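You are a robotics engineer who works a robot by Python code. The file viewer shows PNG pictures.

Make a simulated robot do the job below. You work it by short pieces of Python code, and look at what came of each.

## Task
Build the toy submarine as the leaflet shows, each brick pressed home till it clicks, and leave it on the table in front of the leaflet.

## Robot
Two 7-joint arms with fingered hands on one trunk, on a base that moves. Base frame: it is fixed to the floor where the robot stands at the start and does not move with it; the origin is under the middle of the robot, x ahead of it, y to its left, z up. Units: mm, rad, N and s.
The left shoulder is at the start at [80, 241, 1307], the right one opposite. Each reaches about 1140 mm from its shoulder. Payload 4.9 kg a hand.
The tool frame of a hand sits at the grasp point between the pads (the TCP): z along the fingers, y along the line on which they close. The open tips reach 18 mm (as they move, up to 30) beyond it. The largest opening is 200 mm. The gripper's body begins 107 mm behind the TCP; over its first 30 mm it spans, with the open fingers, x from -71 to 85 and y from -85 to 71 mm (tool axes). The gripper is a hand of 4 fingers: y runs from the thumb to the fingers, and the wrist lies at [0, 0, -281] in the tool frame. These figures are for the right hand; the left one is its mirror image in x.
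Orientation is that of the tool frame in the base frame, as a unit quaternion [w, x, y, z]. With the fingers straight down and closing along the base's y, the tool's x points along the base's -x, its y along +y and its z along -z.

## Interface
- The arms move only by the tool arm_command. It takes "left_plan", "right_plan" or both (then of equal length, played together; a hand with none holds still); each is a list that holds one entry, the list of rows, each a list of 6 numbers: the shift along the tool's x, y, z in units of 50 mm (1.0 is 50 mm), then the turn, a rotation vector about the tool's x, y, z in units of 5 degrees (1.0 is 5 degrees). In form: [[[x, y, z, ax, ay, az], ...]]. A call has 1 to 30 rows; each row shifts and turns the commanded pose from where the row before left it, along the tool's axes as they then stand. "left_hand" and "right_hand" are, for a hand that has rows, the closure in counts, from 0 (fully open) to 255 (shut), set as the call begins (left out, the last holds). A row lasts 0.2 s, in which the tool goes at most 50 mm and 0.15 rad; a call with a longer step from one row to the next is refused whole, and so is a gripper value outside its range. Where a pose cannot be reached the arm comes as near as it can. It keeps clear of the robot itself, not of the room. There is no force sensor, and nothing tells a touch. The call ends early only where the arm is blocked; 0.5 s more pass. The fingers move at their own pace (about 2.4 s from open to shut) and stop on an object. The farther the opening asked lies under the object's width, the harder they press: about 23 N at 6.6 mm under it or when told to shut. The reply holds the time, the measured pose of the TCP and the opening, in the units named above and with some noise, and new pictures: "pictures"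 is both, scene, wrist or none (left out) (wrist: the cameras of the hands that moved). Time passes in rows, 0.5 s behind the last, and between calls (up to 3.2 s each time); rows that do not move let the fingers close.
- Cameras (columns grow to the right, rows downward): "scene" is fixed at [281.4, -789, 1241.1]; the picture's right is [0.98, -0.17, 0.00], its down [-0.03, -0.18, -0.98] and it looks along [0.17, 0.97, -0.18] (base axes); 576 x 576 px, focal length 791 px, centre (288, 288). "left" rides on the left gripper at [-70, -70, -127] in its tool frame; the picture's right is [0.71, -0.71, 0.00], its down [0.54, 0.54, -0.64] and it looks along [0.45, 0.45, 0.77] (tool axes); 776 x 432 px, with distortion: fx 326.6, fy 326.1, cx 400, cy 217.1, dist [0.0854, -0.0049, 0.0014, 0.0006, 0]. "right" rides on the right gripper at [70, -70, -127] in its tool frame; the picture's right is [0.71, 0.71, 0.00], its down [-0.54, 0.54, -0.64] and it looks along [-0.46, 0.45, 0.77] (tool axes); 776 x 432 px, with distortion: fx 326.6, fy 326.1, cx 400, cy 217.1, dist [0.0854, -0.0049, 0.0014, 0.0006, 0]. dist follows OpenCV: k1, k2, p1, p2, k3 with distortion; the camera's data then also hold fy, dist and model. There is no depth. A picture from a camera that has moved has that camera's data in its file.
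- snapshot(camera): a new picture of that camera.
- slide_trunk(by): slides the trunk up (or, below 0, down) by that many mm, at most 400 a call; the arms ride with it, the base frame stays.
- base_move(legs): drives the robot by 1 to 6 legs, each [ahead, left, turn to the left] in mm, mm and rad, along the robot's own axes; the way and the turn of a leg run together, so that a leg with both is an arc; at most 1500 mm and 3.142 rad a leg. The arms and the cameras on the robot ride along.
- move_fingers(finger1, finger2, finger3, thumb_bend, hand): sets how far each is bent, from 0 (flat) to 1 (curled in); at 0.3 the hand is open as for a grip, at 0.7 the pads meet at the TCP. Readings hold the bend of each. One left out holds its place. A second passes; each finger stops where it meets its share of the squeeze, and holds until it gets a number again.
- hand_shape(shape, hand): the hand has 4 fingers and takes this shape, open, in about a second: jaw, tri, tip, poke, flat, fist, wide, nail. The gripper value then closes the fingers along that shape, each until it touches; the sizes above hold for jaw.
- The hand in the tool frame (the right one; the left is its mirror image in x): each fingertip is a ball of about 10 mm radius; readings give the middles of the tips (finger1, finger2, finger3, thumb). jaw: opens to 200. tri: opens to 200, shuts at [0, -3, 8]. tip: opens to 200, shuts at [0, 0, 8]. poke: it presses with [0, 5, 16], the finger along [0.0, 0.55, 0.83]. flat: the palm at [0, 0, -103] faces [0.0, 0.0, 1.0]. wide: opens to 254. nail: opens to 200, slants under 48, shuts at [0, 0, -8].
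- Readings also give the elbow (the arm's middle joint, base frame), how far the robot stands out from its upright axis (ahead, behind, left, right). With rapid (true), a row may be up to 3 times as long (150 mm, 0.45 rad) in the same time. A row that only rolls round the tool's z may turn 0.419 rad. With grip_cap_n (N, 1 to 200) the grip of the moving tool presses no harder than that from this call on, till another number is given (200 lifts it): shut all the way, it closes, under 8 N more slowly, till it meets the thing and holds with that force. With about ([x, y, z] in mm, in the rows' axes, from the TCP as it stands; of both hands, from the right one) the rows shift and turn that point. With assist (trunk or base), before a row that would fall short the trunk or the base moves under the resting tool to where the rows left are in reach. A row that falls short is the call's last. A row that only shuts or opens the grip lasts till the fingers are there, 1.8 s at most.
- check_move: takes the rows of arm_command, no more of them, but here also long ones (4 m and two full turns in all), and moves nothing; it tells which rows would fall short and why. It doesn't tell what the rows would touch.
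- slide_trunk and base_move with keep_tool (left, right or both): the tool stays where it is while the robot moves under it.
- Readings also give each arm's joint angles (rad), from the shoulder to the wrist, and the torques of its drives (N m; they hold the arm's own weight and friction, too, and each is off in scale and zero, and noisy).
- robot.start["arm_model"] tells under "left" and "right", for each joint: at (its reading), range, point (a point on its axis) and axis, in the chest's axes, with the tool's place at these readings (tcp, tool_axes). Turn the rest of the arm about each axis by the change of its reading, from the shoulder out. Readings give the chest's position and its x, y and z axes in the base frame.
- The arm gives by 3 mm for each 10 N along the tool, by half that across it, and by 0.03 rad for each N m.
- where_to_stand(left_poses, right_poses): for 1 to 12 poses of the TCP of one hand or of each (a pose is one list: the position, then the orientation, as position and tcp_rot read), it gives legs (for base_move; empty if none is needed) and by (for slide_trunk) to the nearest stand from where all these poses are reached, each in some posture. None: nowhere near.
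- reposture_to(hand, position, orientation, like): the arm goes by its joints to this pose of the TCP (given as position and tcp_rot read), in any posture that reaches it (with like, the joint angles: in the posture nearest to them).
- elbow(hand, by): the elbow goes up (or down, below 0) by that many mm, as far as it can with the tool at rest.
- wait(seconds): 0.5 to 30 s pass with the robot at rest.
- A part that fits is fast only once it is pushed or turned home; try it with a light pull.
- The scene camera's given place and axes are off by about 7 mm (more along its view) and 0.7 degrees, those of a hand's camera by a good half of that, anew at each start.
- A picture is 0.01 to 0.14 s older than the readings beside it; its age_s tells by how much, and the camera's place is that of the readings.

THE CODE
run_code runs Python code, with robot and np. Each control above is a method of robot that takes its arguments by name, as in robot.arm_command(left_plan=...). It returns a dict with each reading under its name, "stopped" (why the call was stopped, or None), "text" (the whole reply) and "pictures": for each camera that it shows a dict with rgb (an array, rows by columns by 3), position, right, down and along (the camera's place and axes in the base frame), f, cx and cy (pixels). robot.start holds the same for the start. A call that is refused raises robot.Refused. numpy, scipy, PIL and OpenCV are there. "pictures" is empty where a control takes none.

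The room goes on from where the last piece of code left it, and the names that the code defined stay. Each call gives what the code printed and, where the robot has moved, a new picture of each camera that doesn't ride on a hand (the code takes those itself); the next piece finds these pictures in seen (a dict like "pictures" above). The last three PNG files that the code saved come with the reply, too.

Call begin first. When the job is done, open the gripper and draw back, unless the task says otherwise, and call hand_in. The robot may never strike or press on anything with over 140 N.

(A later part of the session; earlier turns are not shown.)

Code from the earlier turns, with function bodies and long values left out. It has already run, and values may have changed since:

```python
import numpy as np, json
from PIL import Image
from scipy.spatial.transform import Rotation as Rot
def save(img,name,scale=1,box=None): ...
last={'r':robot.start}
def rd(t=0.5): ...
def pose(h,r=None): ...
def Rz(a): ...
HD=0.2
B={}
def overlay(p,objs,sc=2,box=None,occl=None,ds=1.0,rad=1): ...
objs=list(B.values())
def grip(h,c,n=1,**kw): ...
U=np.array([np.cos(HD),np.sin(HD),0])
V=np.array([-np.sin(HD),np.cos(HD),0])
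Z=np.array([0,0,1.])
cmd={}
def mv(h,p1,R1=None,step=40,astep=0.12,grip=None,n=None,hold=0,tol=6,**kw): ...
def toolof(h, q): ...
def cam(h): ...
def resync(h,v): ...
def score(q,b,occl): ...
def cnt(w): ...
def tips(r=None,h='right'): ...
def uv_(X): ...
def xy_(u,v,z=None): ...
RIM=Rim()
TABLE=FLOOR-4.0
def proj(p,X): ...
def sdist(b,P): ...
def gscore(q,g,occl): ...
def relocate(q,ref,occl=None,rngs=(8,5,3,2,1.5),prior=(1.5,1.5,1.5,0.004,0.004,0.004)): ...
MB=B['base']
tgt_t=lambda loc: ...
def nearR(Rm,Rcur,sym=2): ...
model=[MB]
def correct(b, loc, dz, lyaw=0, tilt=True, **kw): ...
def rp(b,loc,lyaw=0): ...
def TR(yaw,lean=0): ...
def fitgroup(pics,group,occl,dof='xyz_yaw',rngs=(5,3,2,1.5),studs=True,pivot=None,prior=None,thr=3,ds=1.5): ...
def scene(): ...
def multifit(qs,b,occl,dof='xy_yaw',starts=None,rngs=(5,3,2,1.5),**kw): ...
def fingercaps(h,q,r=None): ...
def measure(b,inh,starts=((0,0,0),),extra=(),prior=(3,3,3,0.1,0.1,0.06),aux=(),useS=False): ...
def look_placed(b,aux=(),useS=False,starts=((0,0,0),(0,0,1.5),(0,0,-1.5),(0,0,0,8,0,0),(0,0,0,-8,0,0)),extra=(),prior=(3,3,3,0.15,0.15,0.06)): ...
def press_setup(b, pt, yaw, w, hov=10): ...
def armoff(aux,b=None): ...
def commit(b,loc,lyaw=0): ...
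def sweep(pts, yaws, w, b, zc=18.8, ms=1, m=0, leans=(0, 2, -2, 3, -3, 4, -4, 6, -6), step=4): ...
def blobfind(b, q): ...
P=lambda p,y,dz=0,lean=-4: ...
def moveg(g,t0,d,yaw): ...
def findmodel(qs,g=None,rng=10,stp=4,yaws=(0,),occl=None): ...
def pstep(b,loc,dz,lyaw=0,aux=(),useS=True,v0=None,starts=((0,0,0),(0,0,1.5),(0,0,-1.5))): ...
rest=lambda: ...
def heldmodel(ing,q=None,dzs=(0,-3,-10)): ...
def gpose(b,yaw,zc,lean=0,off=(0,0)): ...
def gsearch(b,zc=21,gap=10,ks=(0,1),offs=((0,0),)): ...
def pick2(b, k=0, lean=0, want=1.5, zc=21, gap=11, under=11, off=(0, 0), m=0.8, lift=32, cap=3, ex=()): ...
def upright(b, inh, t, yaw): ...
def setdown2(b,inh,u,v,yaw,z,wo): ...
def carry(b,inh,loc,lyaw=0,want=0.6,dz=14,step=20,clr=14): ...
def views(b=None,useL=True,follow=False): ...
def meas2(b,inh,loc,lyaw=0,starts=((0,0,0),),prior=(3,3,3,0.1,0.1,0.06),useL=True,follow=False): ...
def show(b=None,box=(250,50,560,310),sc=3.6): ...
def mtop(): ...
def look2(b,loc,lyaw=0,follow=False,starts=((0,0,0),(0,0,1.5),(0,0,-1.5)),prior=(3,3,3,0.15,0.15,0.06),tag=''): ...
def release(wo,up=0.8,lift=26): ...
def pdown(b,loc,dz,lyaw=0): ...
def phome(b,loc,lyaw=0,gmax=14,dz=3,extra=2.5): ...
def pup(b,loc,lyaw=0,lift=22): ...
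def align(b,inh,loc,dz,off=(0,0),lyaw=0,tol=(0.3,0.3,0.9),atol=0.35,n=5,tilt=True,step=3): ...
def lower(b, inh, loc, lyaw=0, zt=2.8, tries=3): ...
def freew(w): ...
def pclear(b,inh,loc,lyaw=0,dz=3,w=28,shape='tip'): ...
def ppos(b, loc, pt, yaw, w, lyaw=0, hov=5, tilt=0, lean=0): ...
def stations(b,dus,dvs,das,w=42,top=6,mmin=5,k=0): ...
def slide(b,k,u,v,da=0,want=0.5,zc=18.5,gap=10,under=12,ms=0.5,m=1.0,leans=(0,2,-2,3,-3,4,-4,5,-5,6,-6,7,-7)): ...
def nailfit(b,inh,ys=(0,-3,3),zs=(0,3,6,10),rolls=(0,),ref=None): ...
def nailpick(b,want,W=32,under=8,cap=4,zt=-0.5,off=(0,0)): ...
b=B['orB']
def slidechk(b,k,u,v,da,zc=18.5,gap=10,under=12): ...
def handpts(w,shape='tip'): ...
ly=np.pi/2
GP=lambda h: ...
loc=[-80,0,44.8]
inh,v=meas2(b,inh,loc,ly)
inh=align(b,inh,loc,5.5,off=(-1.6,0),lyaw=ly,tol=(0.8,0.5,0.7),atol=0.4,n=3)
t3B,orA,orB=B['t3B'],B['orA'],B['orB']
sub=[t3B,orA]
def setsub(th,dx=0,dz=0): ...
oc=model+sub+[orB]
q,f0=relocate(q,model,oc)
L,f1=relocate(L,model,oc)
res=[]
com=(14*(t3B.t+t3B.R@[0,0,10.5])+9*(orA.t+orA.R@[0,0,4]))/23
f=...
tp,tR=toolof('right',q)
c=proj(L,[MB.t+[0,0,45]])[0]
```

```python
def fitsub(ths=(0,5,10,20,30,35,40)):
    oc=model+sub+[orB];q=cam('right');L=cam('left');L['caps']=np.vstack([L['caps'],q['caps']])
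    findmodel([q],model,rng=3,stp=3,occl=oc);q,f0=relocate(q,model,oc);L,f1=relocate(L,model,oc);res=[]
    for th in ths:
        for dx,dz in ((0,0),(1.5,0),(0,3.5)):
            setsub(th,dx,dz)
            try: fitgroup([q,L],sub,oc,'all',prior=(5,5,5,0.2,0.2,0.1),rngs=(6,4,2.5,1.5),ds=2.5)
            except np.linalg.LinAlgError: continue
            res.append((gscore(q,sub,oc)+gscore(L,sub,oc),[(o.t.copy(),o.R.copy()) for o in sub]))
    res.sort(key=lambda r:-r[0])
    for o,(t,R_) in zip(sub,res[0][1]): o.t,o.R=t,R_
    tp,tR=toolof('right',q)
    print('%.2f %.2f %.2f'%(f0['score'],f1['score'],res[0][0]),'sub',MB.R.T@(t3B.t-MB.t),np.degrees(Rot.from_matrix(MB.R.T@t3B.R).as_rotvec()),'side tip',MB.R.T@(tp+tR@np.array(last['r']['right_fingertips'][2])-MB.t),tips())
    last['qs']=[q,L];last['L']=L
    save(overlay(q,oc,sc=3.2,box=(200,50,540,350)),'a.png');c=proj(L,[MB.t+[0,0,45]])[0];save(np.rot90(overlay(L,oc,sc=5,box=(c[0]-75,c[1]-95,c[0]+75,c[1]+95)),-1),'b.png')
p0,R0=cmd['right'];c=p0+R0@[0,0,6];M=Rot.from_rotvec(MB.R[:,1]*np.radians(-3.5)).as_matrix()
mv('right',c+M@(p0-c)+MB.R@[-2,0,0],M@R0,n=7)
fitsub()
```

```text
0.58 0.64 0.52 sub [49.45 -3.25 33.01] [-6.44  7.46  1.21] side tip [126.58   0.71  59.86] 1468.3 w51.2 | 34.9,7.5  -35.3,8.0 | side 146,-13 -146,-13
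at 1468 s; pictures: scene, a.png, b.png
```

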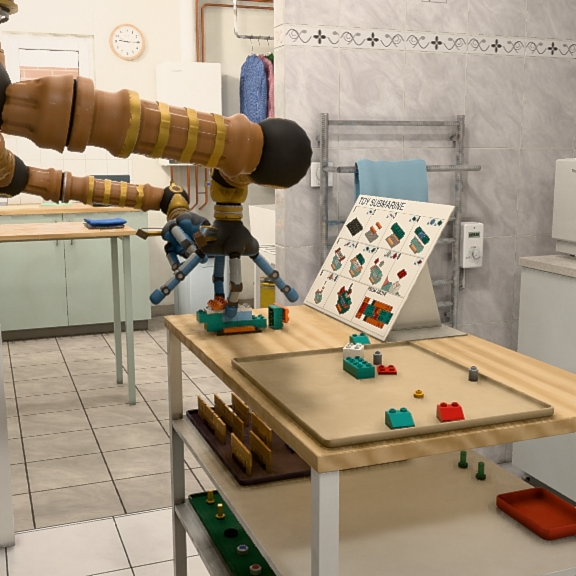

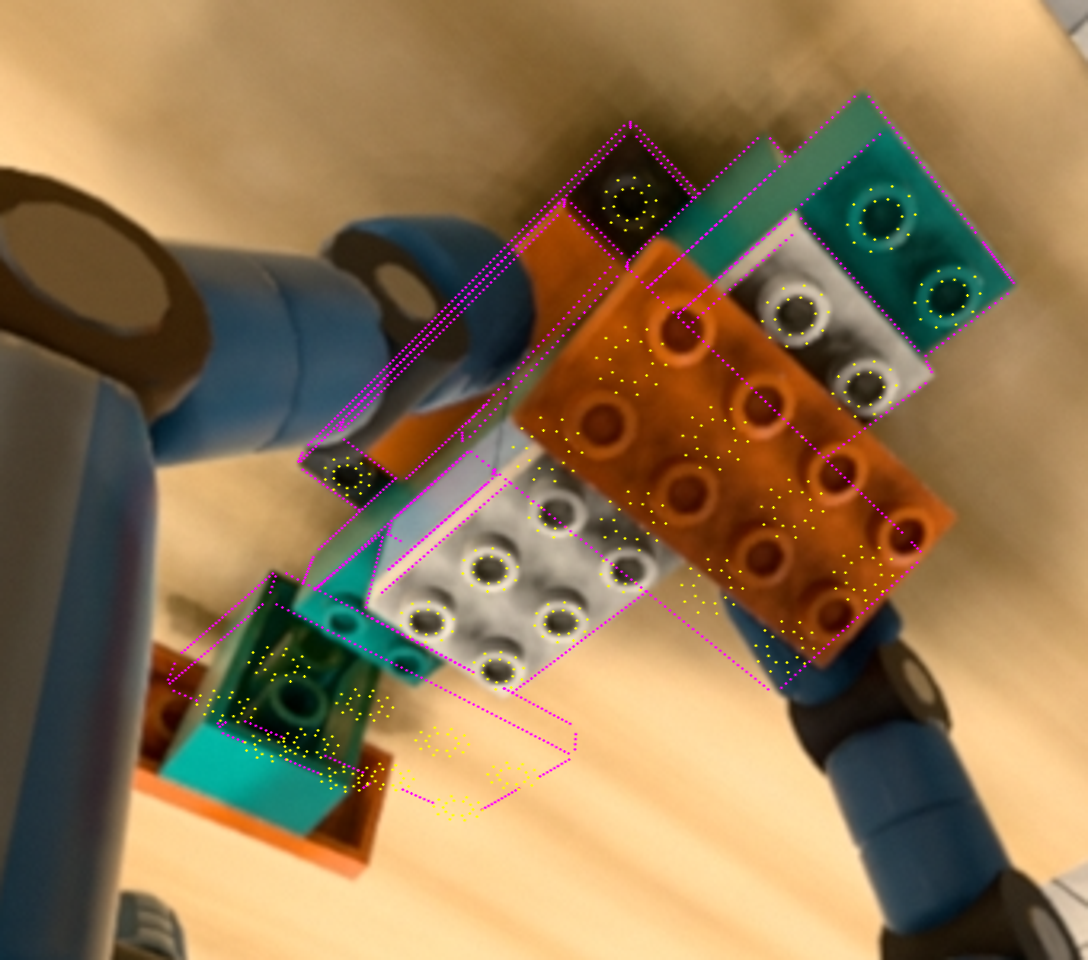

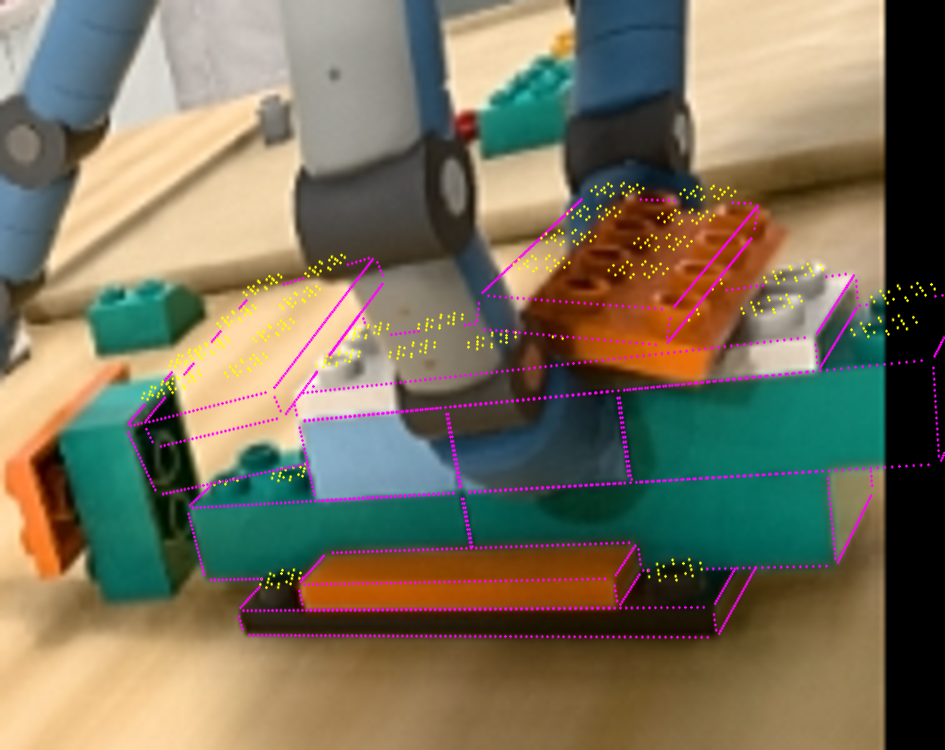

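```python
q,L=last['qs'];oc=model+[orB];res=[]
for dx in (-2,-6):
  for dy in (0,4):
    for roll,pitch,yaw in ((0,-10,0),(-8,-10,0),(-8,-15,-6),(8,-10,0),(-8,-15,6),(-14,-15,0)):
        orB.t=tgt_t([-32+dx,dy,58]);orB.R=MB.R@Rot.from_euler('xyz',[roll,pitch,yaw],degrees=True).as_matrix()@Rz(np.pi/2)
        try: fitgroup([q,L],[orB],oc,'all',prior=(6,6,6,0.3,0.3,0.2),rngs=(8,5,3,2,1.5),ds=2.5)
        except np.linalg.LinAlgError: continue
        res.append((score(q,orB,oc)+score(L,orB,oc),orB.t.copy(),orB.R.copy()))
res.sort(key=lambda r:-r[0]);s,orB.t,orB.R=res[0];print(s,rp(orB,[-32,0,51.2],np.pi/2))
res=[]
for dx in (68,74,80):
  for yaw in (-8,0,8):
    M=MB.R@Rz(np.radians(yaw))@Rot.from_euler('y',90,degrees=True).as_matrix();t3B.R=M;t3B.t=tgt_t([dx,0,24]);orA.R=M@Rz(np.pi/2);orA.t=t3B.t+M@[-8,0,19.2]
    try: fitgroup([q,L],sub,oc+sub,'xy_yaw',rngs=(8,5,3,2,1.5),ds=2.5)
    except np.linalg.LinAlgError: continue
    res.append((gscore(q,sub,oc+sub)+gscore(L,sub,oc+sub),[(o.t.copy(),o.R.copy()) for o in sub]))
res.sort(key=lambda r:-r[0])
for o,(t,R_) in zip(sub,res[0][1]): o.t,o.R=t,R_
print(res[0][0],MB.R.T@(t3B.t-MB.t),MB.R.T@t3B.R[:,2])
save(overlay(q,oc+sub,sc=3.2,box=(200,50,540,350)),'a.png');c=proj(L,[MB.t+[0,0,45]])[0];save(np.rot90(overlay(L,oc+sub,sc=5,box=(c[0]-75,c[1]-95,c[0]+75,c[1]+95)),-1),'b.png')
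```

```text
1.2827994667925697 rel [-3.32  3.56  6.43] ang [  0.44 -21.37   1.65]
1.4550039618558168 [77.08 -2.58 24.  ] [ 0.99  0.11 -0.  ]
at 1468 s; pictures: a.png, b.png
```

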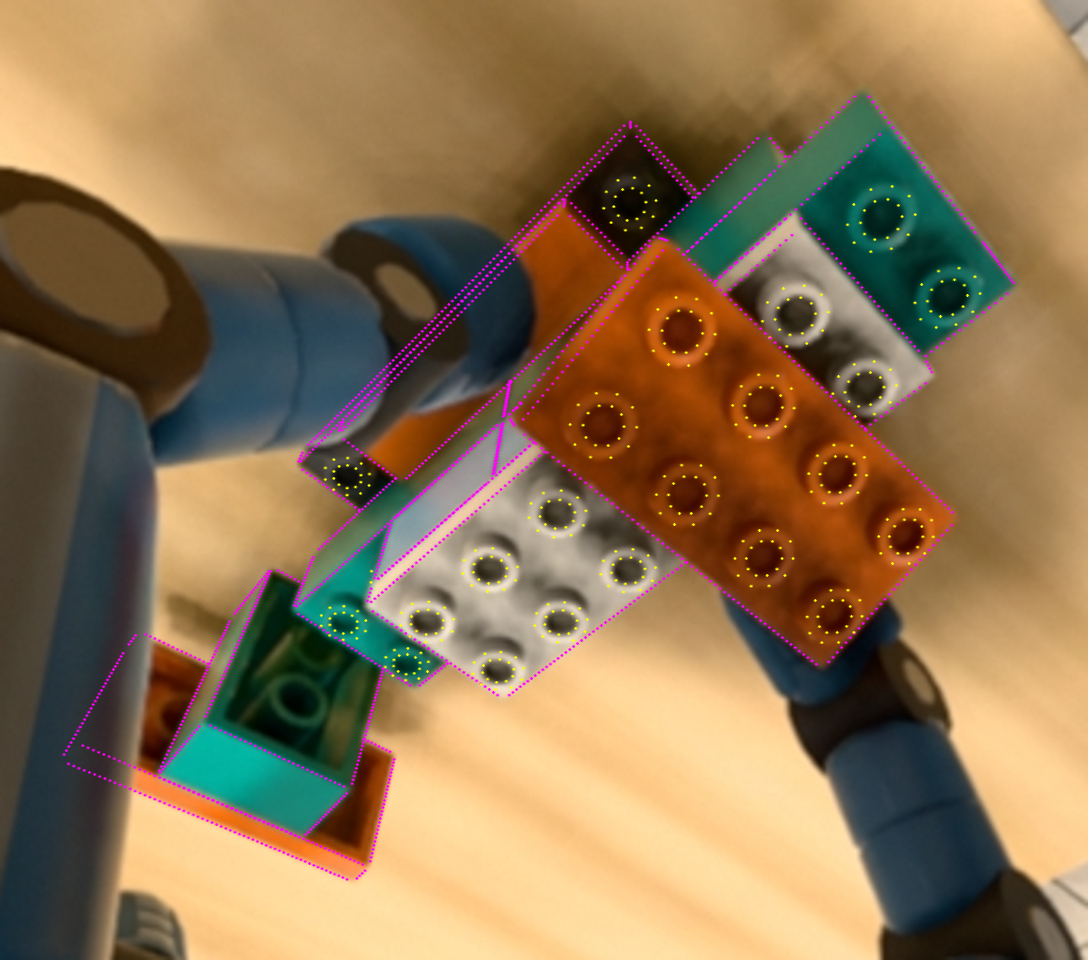

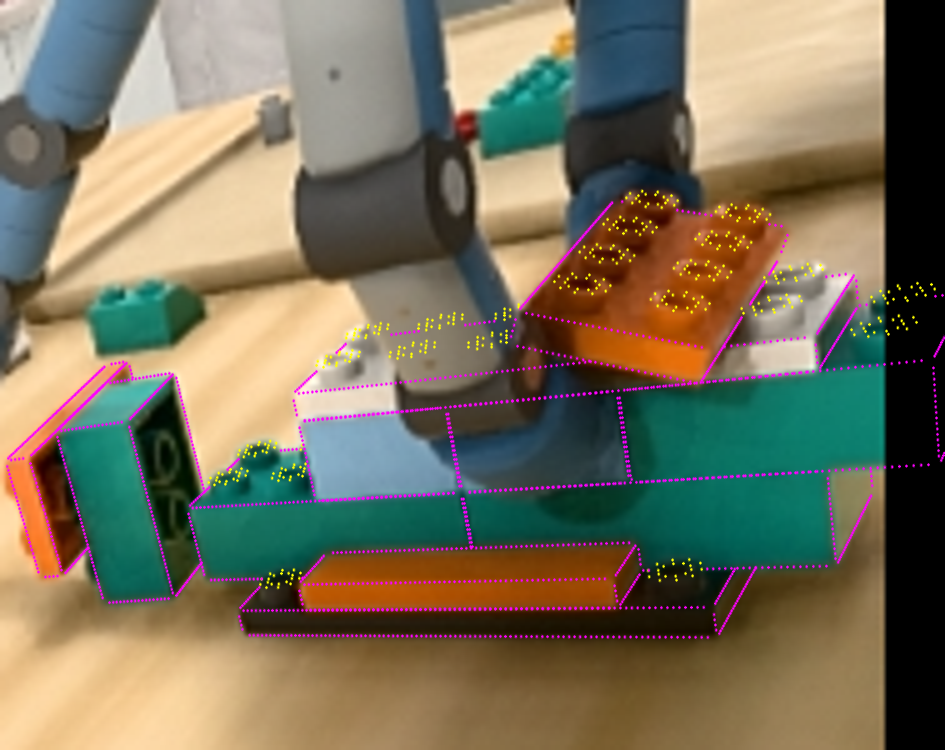

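```python
grip('right',cnt(66),2,grip_cap_n=3);rd();grip('right',cnt(86),2);rd();print(tips())
mv('right',cmd['right'][0]+[0,0,30],step=5)
def fitloose(b,cands,extra=()):
    oc=model+[b]+list(extra);q=cam('right');L=cam('left');L['caps']=np.vstack([L['caps'],q['caps']])
    findmodel([q],model,rng=3,stp=3,occl=oc);q,f0=relocate(q,model,oc);L,f1=relocate(L,model,oc);res=[]
    for t,e in cands:
        b.t=tgt_t(t);b.R=MB.R@Rot.from_euler('xyz',e,degrees=True).as_matrix()
        try: fitgroup([q,L],[b],oc,'all',prior=(6,6,6,0.3,0.3,0.2),rngs=(8,5,3,2,1.5),ds=2.5)
        except np.linalg.LinAlgError: continue
        res.append((score(q,b,oc)+score(L,b,oc),b.t.copy(),b.R.copy()))
    res.sort(key=lambda r:-r[0]);s,b.t,b.R=res[0];print('scores %.2f %.2f %.2f'%(f0['score'],f1['score'],s));last['qs']=[q,L];last['L']=L
    tp,tR=toolof('right',q);return np.concatenate([tp-cmd['right'][0],np.degrees(Rot.from_matrix(tR@cmd['right'][1].T).as_rotvec())])
v=fitloose(orB,[([-32+dx,dy,56],[p,0,90]) for dx in(0,-4,-8) for dy in(0,4,8) for p in(0,20,-20)],sub)
print(rp(orB,[-32,0,51.2],np.pi/2),v);resync('right',v);show(orB)
```

```text
1471.9 w85.7 | 51.8,7.8  -51.7,8.0 | side 146,-13 -146,-13
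scores 0.60 0.70 1.22
rel [-3.38  3.6   4.07] ang [-0.05 -0.07  2.86] [ 0.22  0.25  0.92 -0.13  0.16 -0.17]
at 1474 s; pictures: scene, a.png, b.png
```

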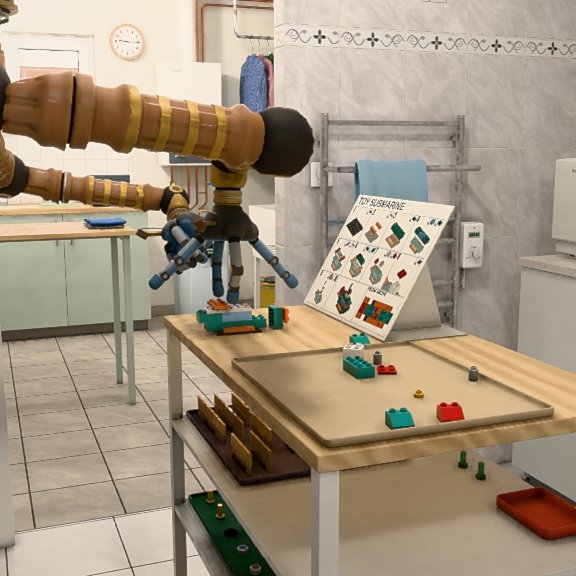

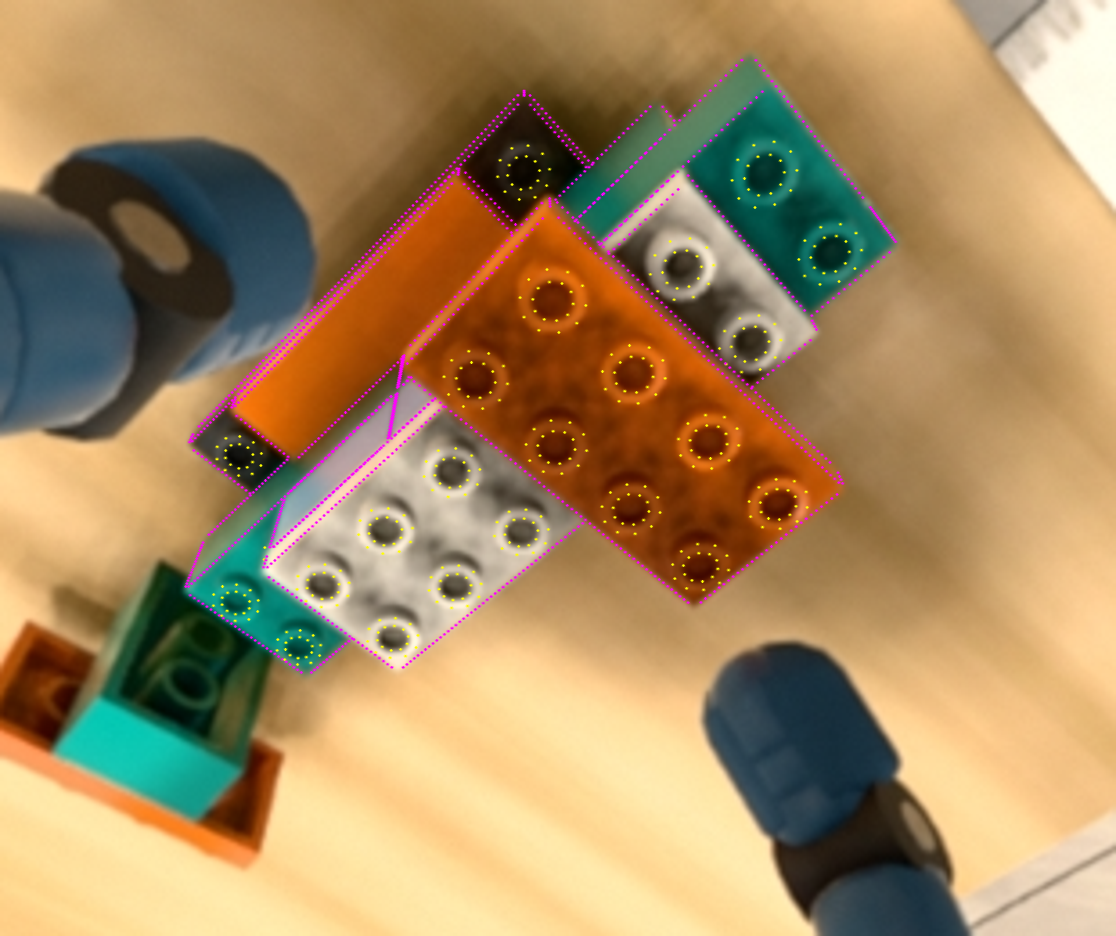

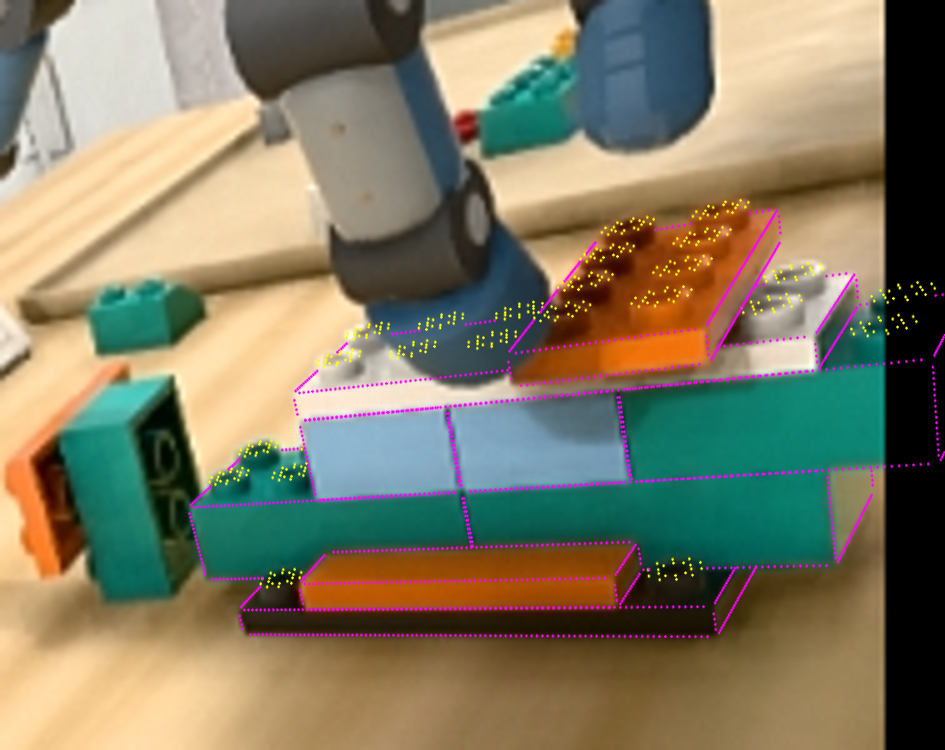

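```python
def sdb(o,P):
    X=(P-o.t)@o.R;top=o.h+(0 if o.kind=='tile' else 4.05)
    d=np.abs(X-[0,0,top/2])-[o.nx*8,o.ny*8,top/2];return np.linalg.norm(np.maximum(d,0),axis=1)+np.minimum(d.max(1),0)
def sideclear(p,Rm,droop=(0,1,2),ex=()):
    # side fingers: at rest, at a 3 N cap, and fully drooped
    sets={0:[(146,-13),(133,-30),(115,-52)],1:[(132,-2),(122,-22),(108,-48)],2:[(116,6.5),(111,-16),(101,-44)]};out=[]
    for k in droop:
        P=p+np.array([[s*x,0,z] for s in(1,-1) for x,z in sets[k]])@Rm.T;w=uv_(P);z=P[:,2]-TABLE
        d=[(sdb(o,P).min()-10.5,o.name) for o in objs if o.name not in ex]+[(sdist(RIM,P).min()-10.5,'rim'),(z.min()-10.5,'table')]
        dl=np.hypot((358+z*0.577-w[:,0])*0.866,np.maximum(np.maximum(475-w[:,1],w[:,1]-905),0));d.append((dl.min()-10.5,'leaflet'))
        d.sort();out.append([(round(float(a),1),n) for a,n in d[:2]])
    return out
# refit the standing piece from here
q,L=last['qs'];fitgroup([q,L],sub,model+sub+[orB],'xy_yaw');print(gscore(q,sub,sub),MB.R.T@(t3B.t-MB.t))
pt=t3B.t+t3B.R@[-17,0,22.4];ys=np.arctan2(t3B.R[1,2],t3B.R[0,2]);print(uv_(pt),pt[2]-TABLE,np.degrees(ys-HD))
for ln in (10,12,13,14):
    Rm=TR(ys,ln);print(ln,sideclear(pt-Rm@[0,0,8],Rm,(0,1),ex=('t3B','orA')))
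```

```text
0.6262085197286548 [77.1  -2.37 24.  ]
[208.27 684.45] 40.99999999999943 3.5620333345650494
10 [[(9.9, 'leaflet'), (10.8, 'orB')], [(-2.5, 'orB'), (8.0, 'w6')]]
12 [[(7.5, 'leaflet'), (15.7, 'orB')], [(2.0, 'orB'), (12.5, 'w6')]]
13 [[(6.4, 'leaflet'), (18.1, 'orB')], [(4.2, 'orB'), (10.6, 'table')]]
14 [[(5.3, 'leaflet'), (15.6, 'table')], [(6.4, 'orB'), (8.3, 'table')]]
at 1474 s; pictures: none, as the robot has not moved
```

```python
def lookset(g,dof=None,extra=(),prior=(3,3,3,0.1,0.1,0.06),ref=None):
    ref=model if ref is None else ref;oc=list(ref)+list(g)+list(extra);q=cam('right');L=cam('left');L['caps']=np.vstack([L['caps'],q['caps']]);L['w']=0.7
    q,f0=relocate(q,list(ref)+(list(g) if dof is None else []),oc);L,f1=relocate(L,model,oc)
    if dof: fitgroup([q,L],g,oc,dof,rngs=(4,2.5,1.5,1.5),**({'prior':prior} if dof=='all' else {}))
    tp,tR=toolof('right',q);v=np.concatenate([tp-cmd['right'][0],np.degrees(Rot.from_matrix(tR@cmd['right'][1].T).as_rotvec())])
    print('scores %.2f %.2f piece %.2f %.2f'%(f0['score'],f1['score'],gscore(q,g,oc),gscore(L,g,oc)),v,tips());last['qs']=[q,L];last['L']=L;last['oc']=oc;return v,tp,tR
def show2(c=None,box=(250,50,560,310),sc=3.4):
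    q,L=last['qs'];save(overlay(q,last['oc'],sc=sc,box=box),'a.png')
    c=proj(L,[MB.t+[0,0,45] if c is None else c])[0];save(np.rot90(overlay(L,last['oc'],sc=5,box=(c[0]-75,c[1]-95,c[0]+75,c[1]+95)),-1),'b.png')
Rm=TR(ys,13);GP=lambda h:t3B.t+t3B.R@[-17,0,22.4]+[0,0,h]-Rm@[0,0,8]
mv('right',cmd['right'][0]+[0,0,25]);mv('right',GP(62),Rm,step=20);freew(75);mv('right',GP(30),Rm,step=10)
v,tp,tR=lookset(sub,extra=[orB]);resync('right',v)
mv('right',GP(12),Rm,step=6);v,tp,tR=lookset(sub,extra=[orB]);resync('right',v*[1,1,1,0,0,0])
mv('right',GP(0),Rm,step=3);v,tp,tR=lookset(sub,extra=[orB]);print(t3B.R.T@(tp+tR@[0,0,8]-t3B.t));show2(t3B.t)
```

```text
scores 0.61 0.70 piece 0.50 0.69 [-0.77  0.53 -0.4  -0.06 -0.07 -0.1 ] 1480.0 w73.6 | 46.9,8.2  -47.7,8.2 | side 144,-11 -145,-12
scores 0.59 0.71 piece 0.46 0.69 [ 0.35 -0.26  0.51 -0.02 -0.15  0.32] 1481.1 w73.6 | 46.9,8.2  -47.7,8.2 | side 144,-11 -145,-12
scores 0.60 0.71 piece 0.46 0.67 [-0.77  0.14 -0.31  0.04 -0.36  0.44] 1482.6 w73.6 | 46.9,8.2  -47.7,8.2 | side 144,-11 -145,-12
[-16.68   0.31  21.74]
at 1483 s; pictures: scene, a.png, b.png
```

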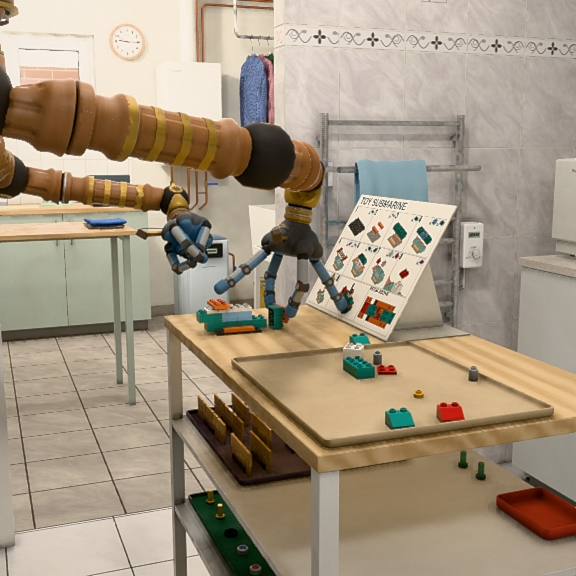

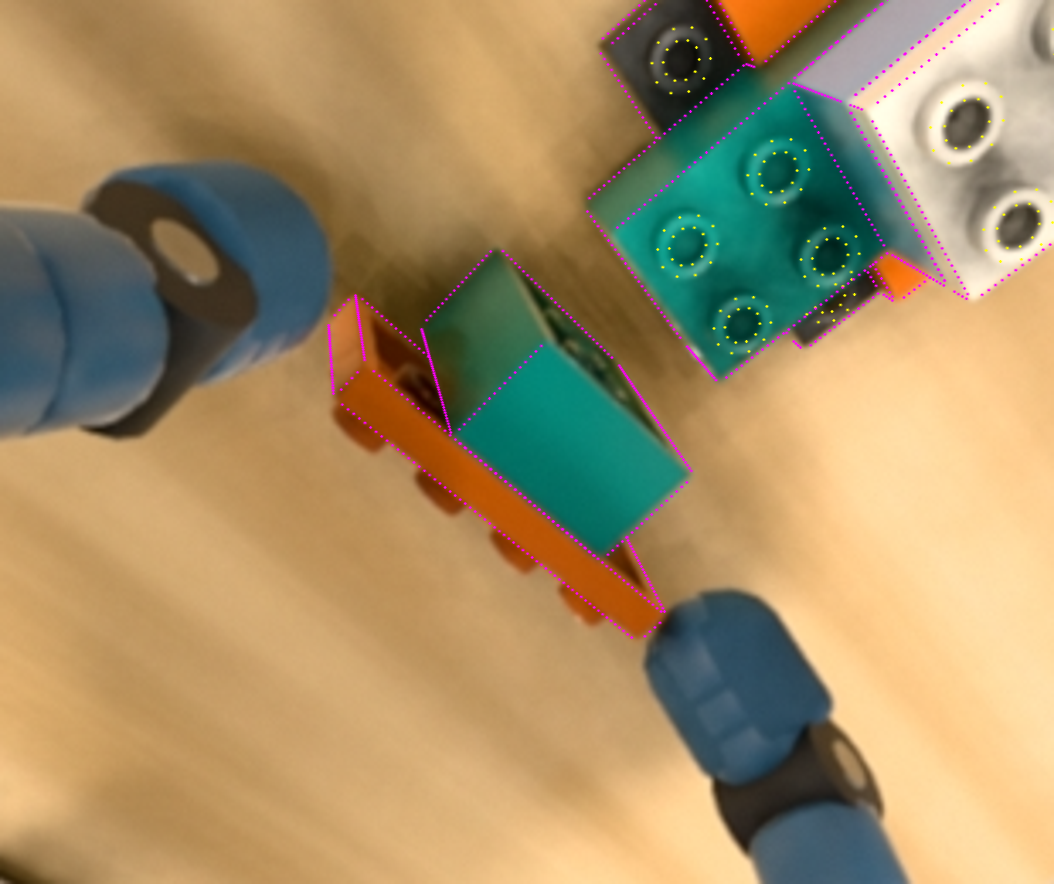

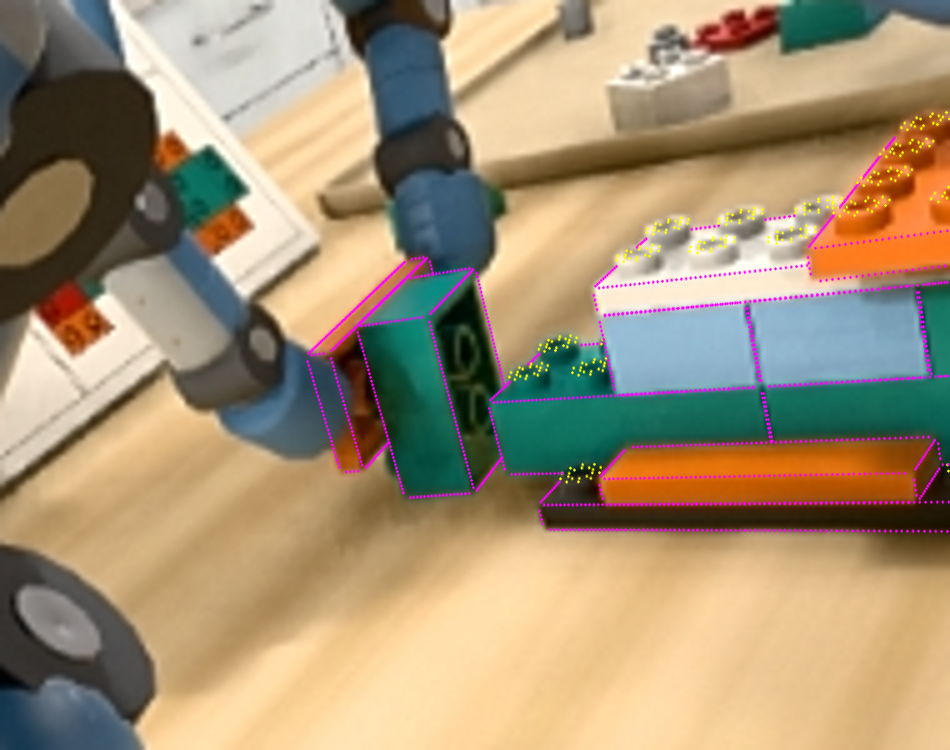

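```python
mv('right',cmd['right'][0]+U*0.7)
p0,R0=cmd['right'];v,tp,tR=lookset(sub,extra=[orB]);ing=[(tR.T@(o.t-tp),tR.T@o.R) for o in sub]
def follow_sub(ing):
    p,R_=cmd['right']
    for o,(t,Rr) in zip(sub,ing): o.t=p+R_@t;o.R=R_@Rr
grip('right',cnt(52),2,grip_cap_n=2.5);rd();print(tips())
mv('right',cmd['right'][0]+[0,0,15],step=4);follow_sub(ing)
v,tp,tR=lookset(sub,'all',extra=[orB]);ing=[(tR.T@(o.t-tp),tR.T@o.R) for o in sub]
print(t3B.R.T@(tp+tR@[0,0,8]-t3B.t),t3B.t[2]-TABLE,t3B.R[:,2]);show2(t3B.t)
```

```text
scores 0.58 0.71 piece 0.44 0.69 [-0.54 -0.06 -0.04  0.03 -0.26  0.41] 1483.3 w73.6 | 46.9,8.2  -47.7,8.2 | side 144,-11 -145,-12
1485.1 w59.7 | 39.7,8.3  -39.3,8.4 | side 135,-4 -135,-6
scores 0.67 0.70 piece 0.60 0.65 [ 0.22 -0.43  0.49  0.08 -0.26  0.17] 1486.4 w59.7 | 39.7,8.3  -39.3,8.4 | side 135,-4 -133,-5
[-17.56   0.8   22.12] 38.38561604597635 [0.97 0.26 0.02]
at 1486 s; pictures: scene, a.png, b.png
```

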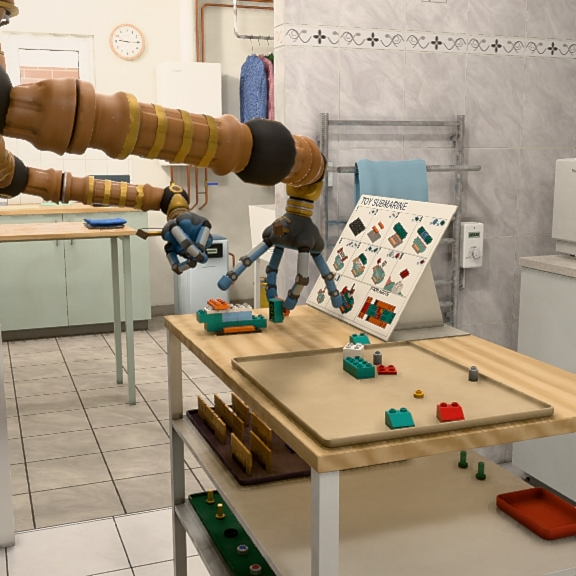

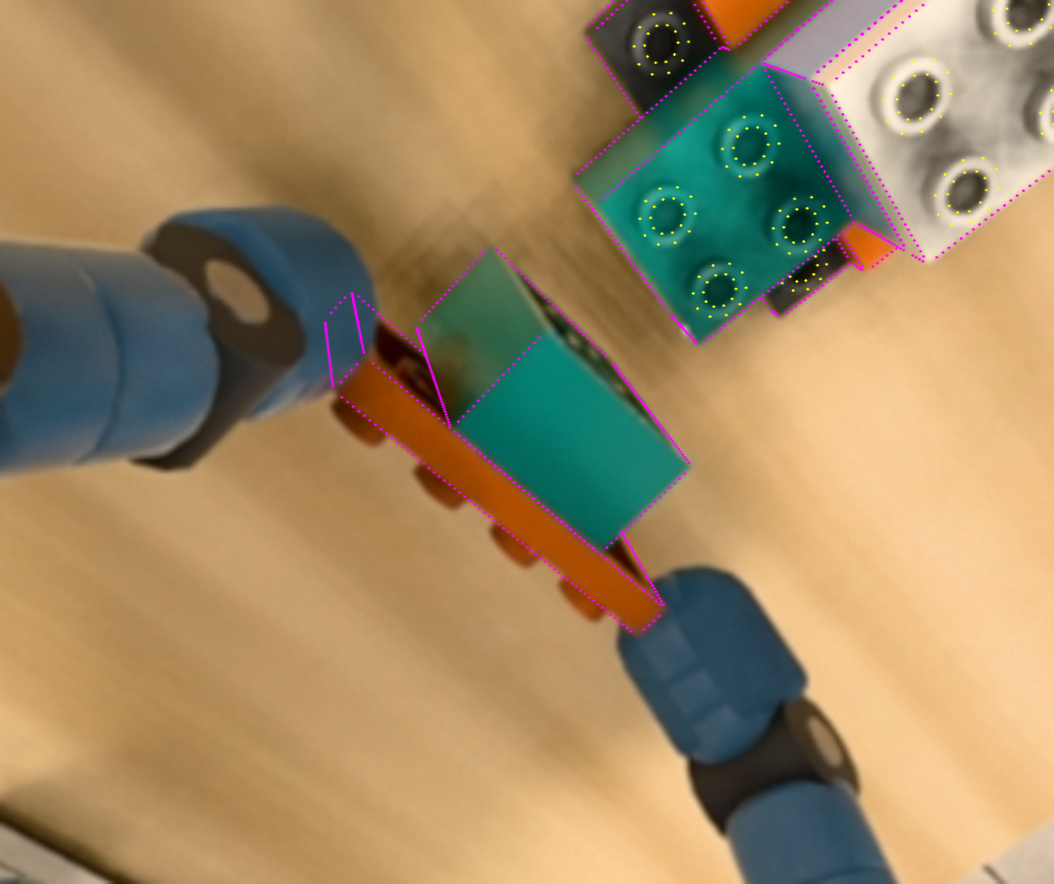

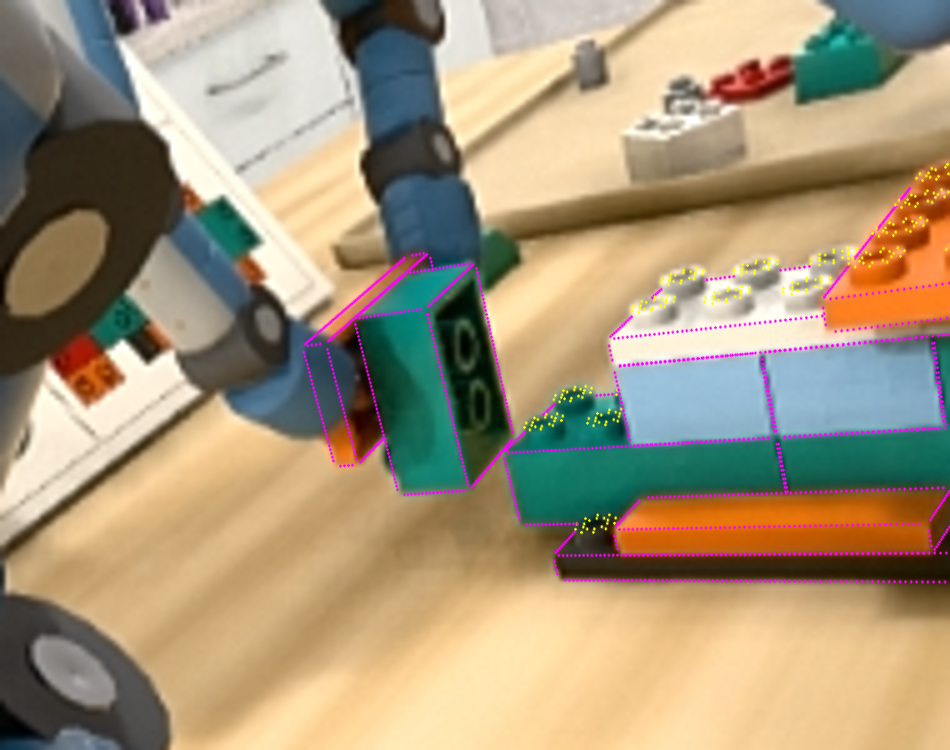

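```python
from scipy.spatial.transform import Slerp
def smv(p1,R1=None,ex=(),droop=(0,1),m=2,**kw):
    p0,R0=cmd['right'];R1=R0 if R1 is None else R1;p1=np.array(p1,float);sl=Slerp([0,1],Rot.from_matrix([R0,R1]))
    n=max(3,int(np.linalg.norm(p1-p0)/4),int(np.linalg.norm(Rot.from_matrix(R1@R0.T).as_rotvec())/0.03))
    c=min(min(x[0] for x in sideclear(p0+(p1-p0)*s,sl(s).as_matrix(),droop,ex)) for s in np.linspace(0,1,n+1)[1:])
    if c[0]<m: raise RuntimeError('side finger '+str(c))
    return mv('right',p1,R1,**kw)
EX=('t3B','orA')
resync('right',v)
smv(cmd['right'][0]+[0,0,8]-V*20,ex=EX,step=8);p0,R0=cmd['right']
smv(p0-V*104-U*10,ex=EX,step=14)
PV=xy_(192,560,TABLE)
Rm=TR(HD,-16);smv(PV+[0,0,62]-Rm@[0,0,8],Rm,ex=EX,step=8,astep=0.06)
follow_sub(ing);v,tp,tR=lookset(sub,'all',extra=[orB]);ing=[(tR.T@(o.t-tp),tR.T@o.R) for o in sub]
edge=t3B.t+t3B.R@[23.8,0,0];pin=tp+tR@[0,0,8]
print('pinch in piece',t3B.R.T@(pin-t3B.t),'edge',uv_(edge),edge[2]-TABLE,'pinch-edge',(pin-edge)@U,(pin-edge)[2],'tilt',np.degrees(np.arcsin(t3B.R[2,2])),'roll',np.degrees(t3B.R[2,1]));show2(t3B.t)
```

```text
scores 0.74 0.71 piece 0.62 0.64 [ 1.38  0.39  0.63 -0.01  0.09 -0.2 ] 1492.0 w59.7 | 39.7,8.3  -39.3,8.4 | side 135,-4 -133,-5
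pinch in piece [-18.45   0.51  21.88] edge [194.35 559.88] 15.058506059456477 pinch-edge -0.9363789806086473 47.571216376959455 tilt 28.51122416416879 roll 0.36622553226636256
at 1492 s; pictures: scene, a.png, b.png
```

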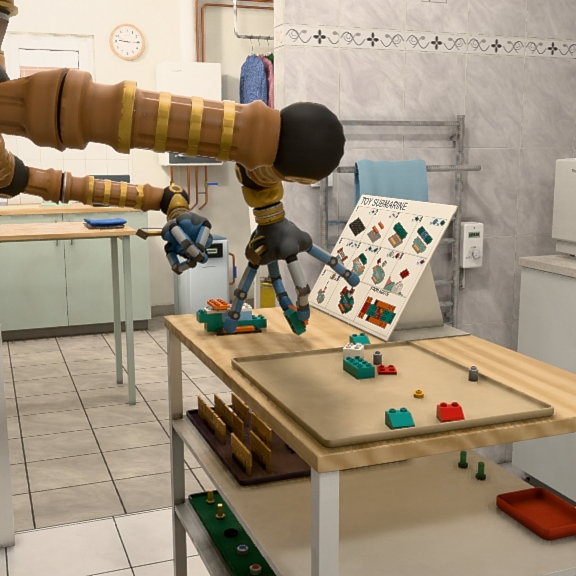

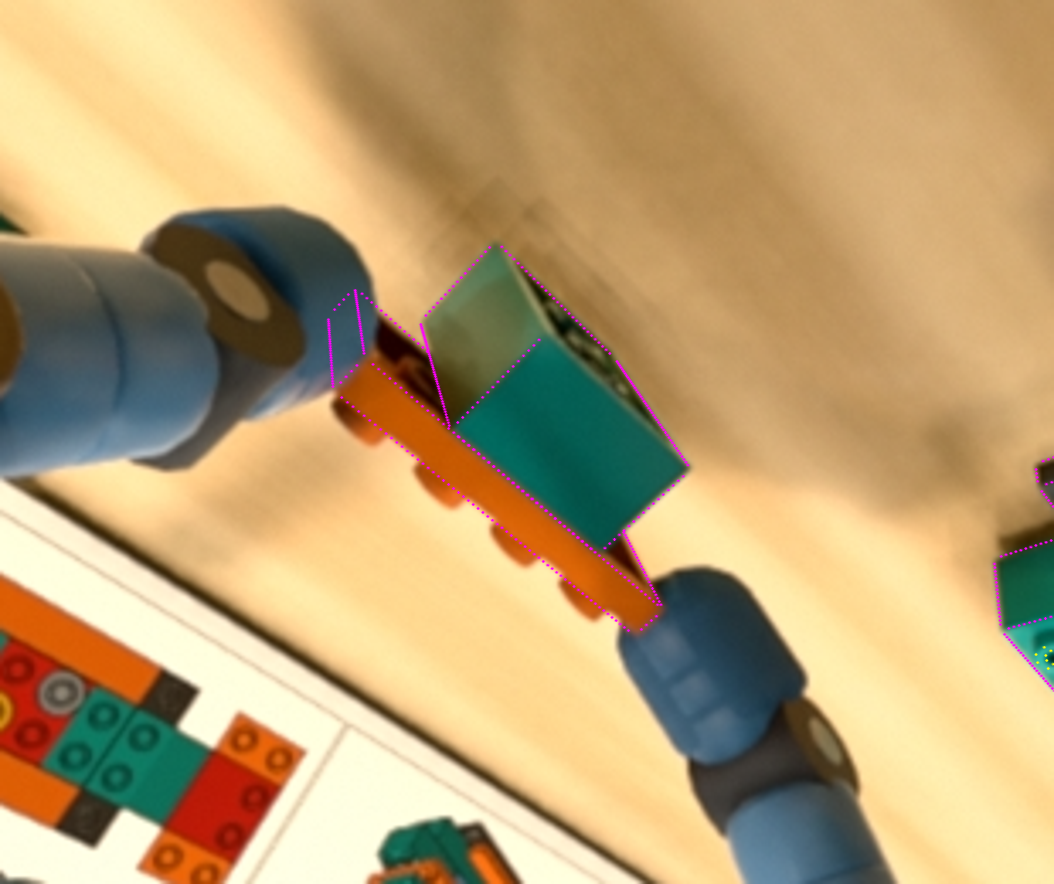

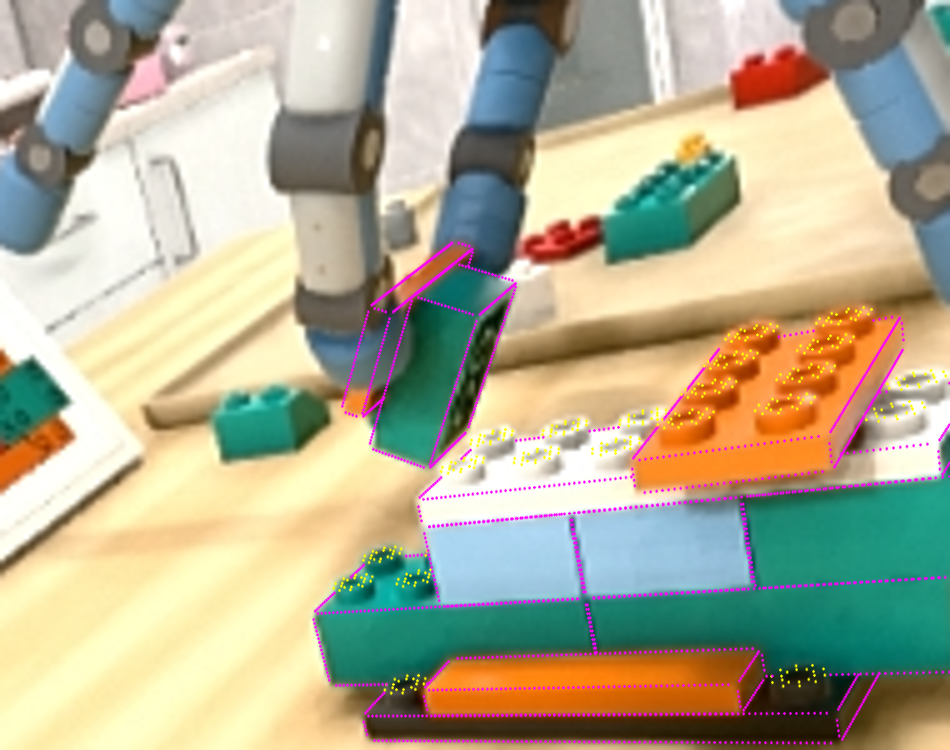

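```python
print(tips(rd()))
follow_sub(ing);v,tp,tR=lookset(sub,'all',extra=[orB]);ing=[(tR.T@(o.t-tp),tR.T@o.R) for o in sub];resync('right',v*[1,1,1,0,0,0])
edge=t3B.t+t3B.R@[23.8,0,0];pin=tp+tR@[0,0,8];rad=np.hypot((pin-edge)@U,(pin-edge)[2]);E0=edge.copy();E0[2]=TABLE;E0=E0+V*((pin-edge)@V)
print('edge over table %.1f radius %.1f'%(edge[2]-TABLE,rad))
def arcpose(phi,dr=-0.9):
    P=E0+(rad+dr)*(-U*np.sin(np.radians(phi))+Z*np.cos(np.radians(phi)));ln=-min(16,np.degrees(np.arcsin((P[2]-TABLE-9)/135)));Rm=TR(HD,ln);return P-Rm@[0,0,8],Rm
def setpiece(tilt,du=0):
    M=Rz(HD)@Rot.from_euler('y',90-tilt,degrees=True).as_matrix();t3B.R=M;t3B.t=E0+U*du-M@[23.8,0,0];orA.R=M@Rz(np.pi/2);orA.t=t3B.t+M@[-8,0,19.2]
def fitpiece(tilts,dus=(0,-4,-8,4)):
    oc=model+sub+[orB];q=cam('right');q,f0=relocate(q,model,oc);res=[]
    for t in tilts:
        for du in dus:
            setpiece(t,du)
            try: fitgroup([q],sub,oc,'all',prior=(5,3,2,0.1,0.2,0.1),rngs=(6,4,2.5,1.5),ds=2.5)
            except np.linalg.LinAlgError: continue
            res.append((gscore(q,sub,oc),[(o.t.copy(),o.R.copy()) for o in sub]))
    res.sort(key=lambda r:-r[0])
    for o,(t,R_) in zip(sub,res[0][1]): o.t,o.R=t,R_
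    tp,tR=toolof('right',q);e=t3B.t+t3B.R@[23.8,0,0]
    print('sc %.2f'%res[0][0],'tilt %.1f'%np.degrees(np.arctan2(t3B.R[2,2],t3B.R[:,2]@U)),'edge',uv_(e),'%.1f'%(e[2]-TABLE),'pinch in piece',t3B.R.T@(tp+tR@[0,0,8]-t3B.t),'give',tp-cmd['right'][0],tips())
    save(overlay(q,oc,sc=3.4,box=(250,50,560,310)),'a.png')
    S=scene();c=proj(S,[t3B.t])[0];save(S,'b.png',7,(int(c[0])-70,int(c[1])-55,int(c[0])+60,int(c[1])+30))
smv(*arcpose(1,4),ex=EX,step=4);smv(*arcpose(1,-0.9),ex=EX,step=1.5)
for phi in (8,15,22): smv(*arcpose(phi),ex=EX,step=2.5)
fitpiece((30,40,50))
```

```text
1492.5 w59.7 | 39.7,8.3  -39.3,8.4 | side 135,-4 -133,-5
scores 0.75 0.71 piece 0.60 0.64 [ 1.    0.9   0.9   0.    0.12 -0.18] 1492.5 w59.7 | 39.7,8.3  -39.3,8.4 | side 135,-4 -133,-5
edge over table 15.5 radius 47.4
sc 0.76 tilt 48.6 edge [194.2  559.95] -0.4 pinch in piece [-17.37   0.3   21.18] give [ 0.92 -0.47 -0.38] 1498.2 w60.0 | 39.7,8.3  -39.3,8.4 | side 135,-4 -133,-5
at 1498 s; pictures: scene, a.png, b.png
```

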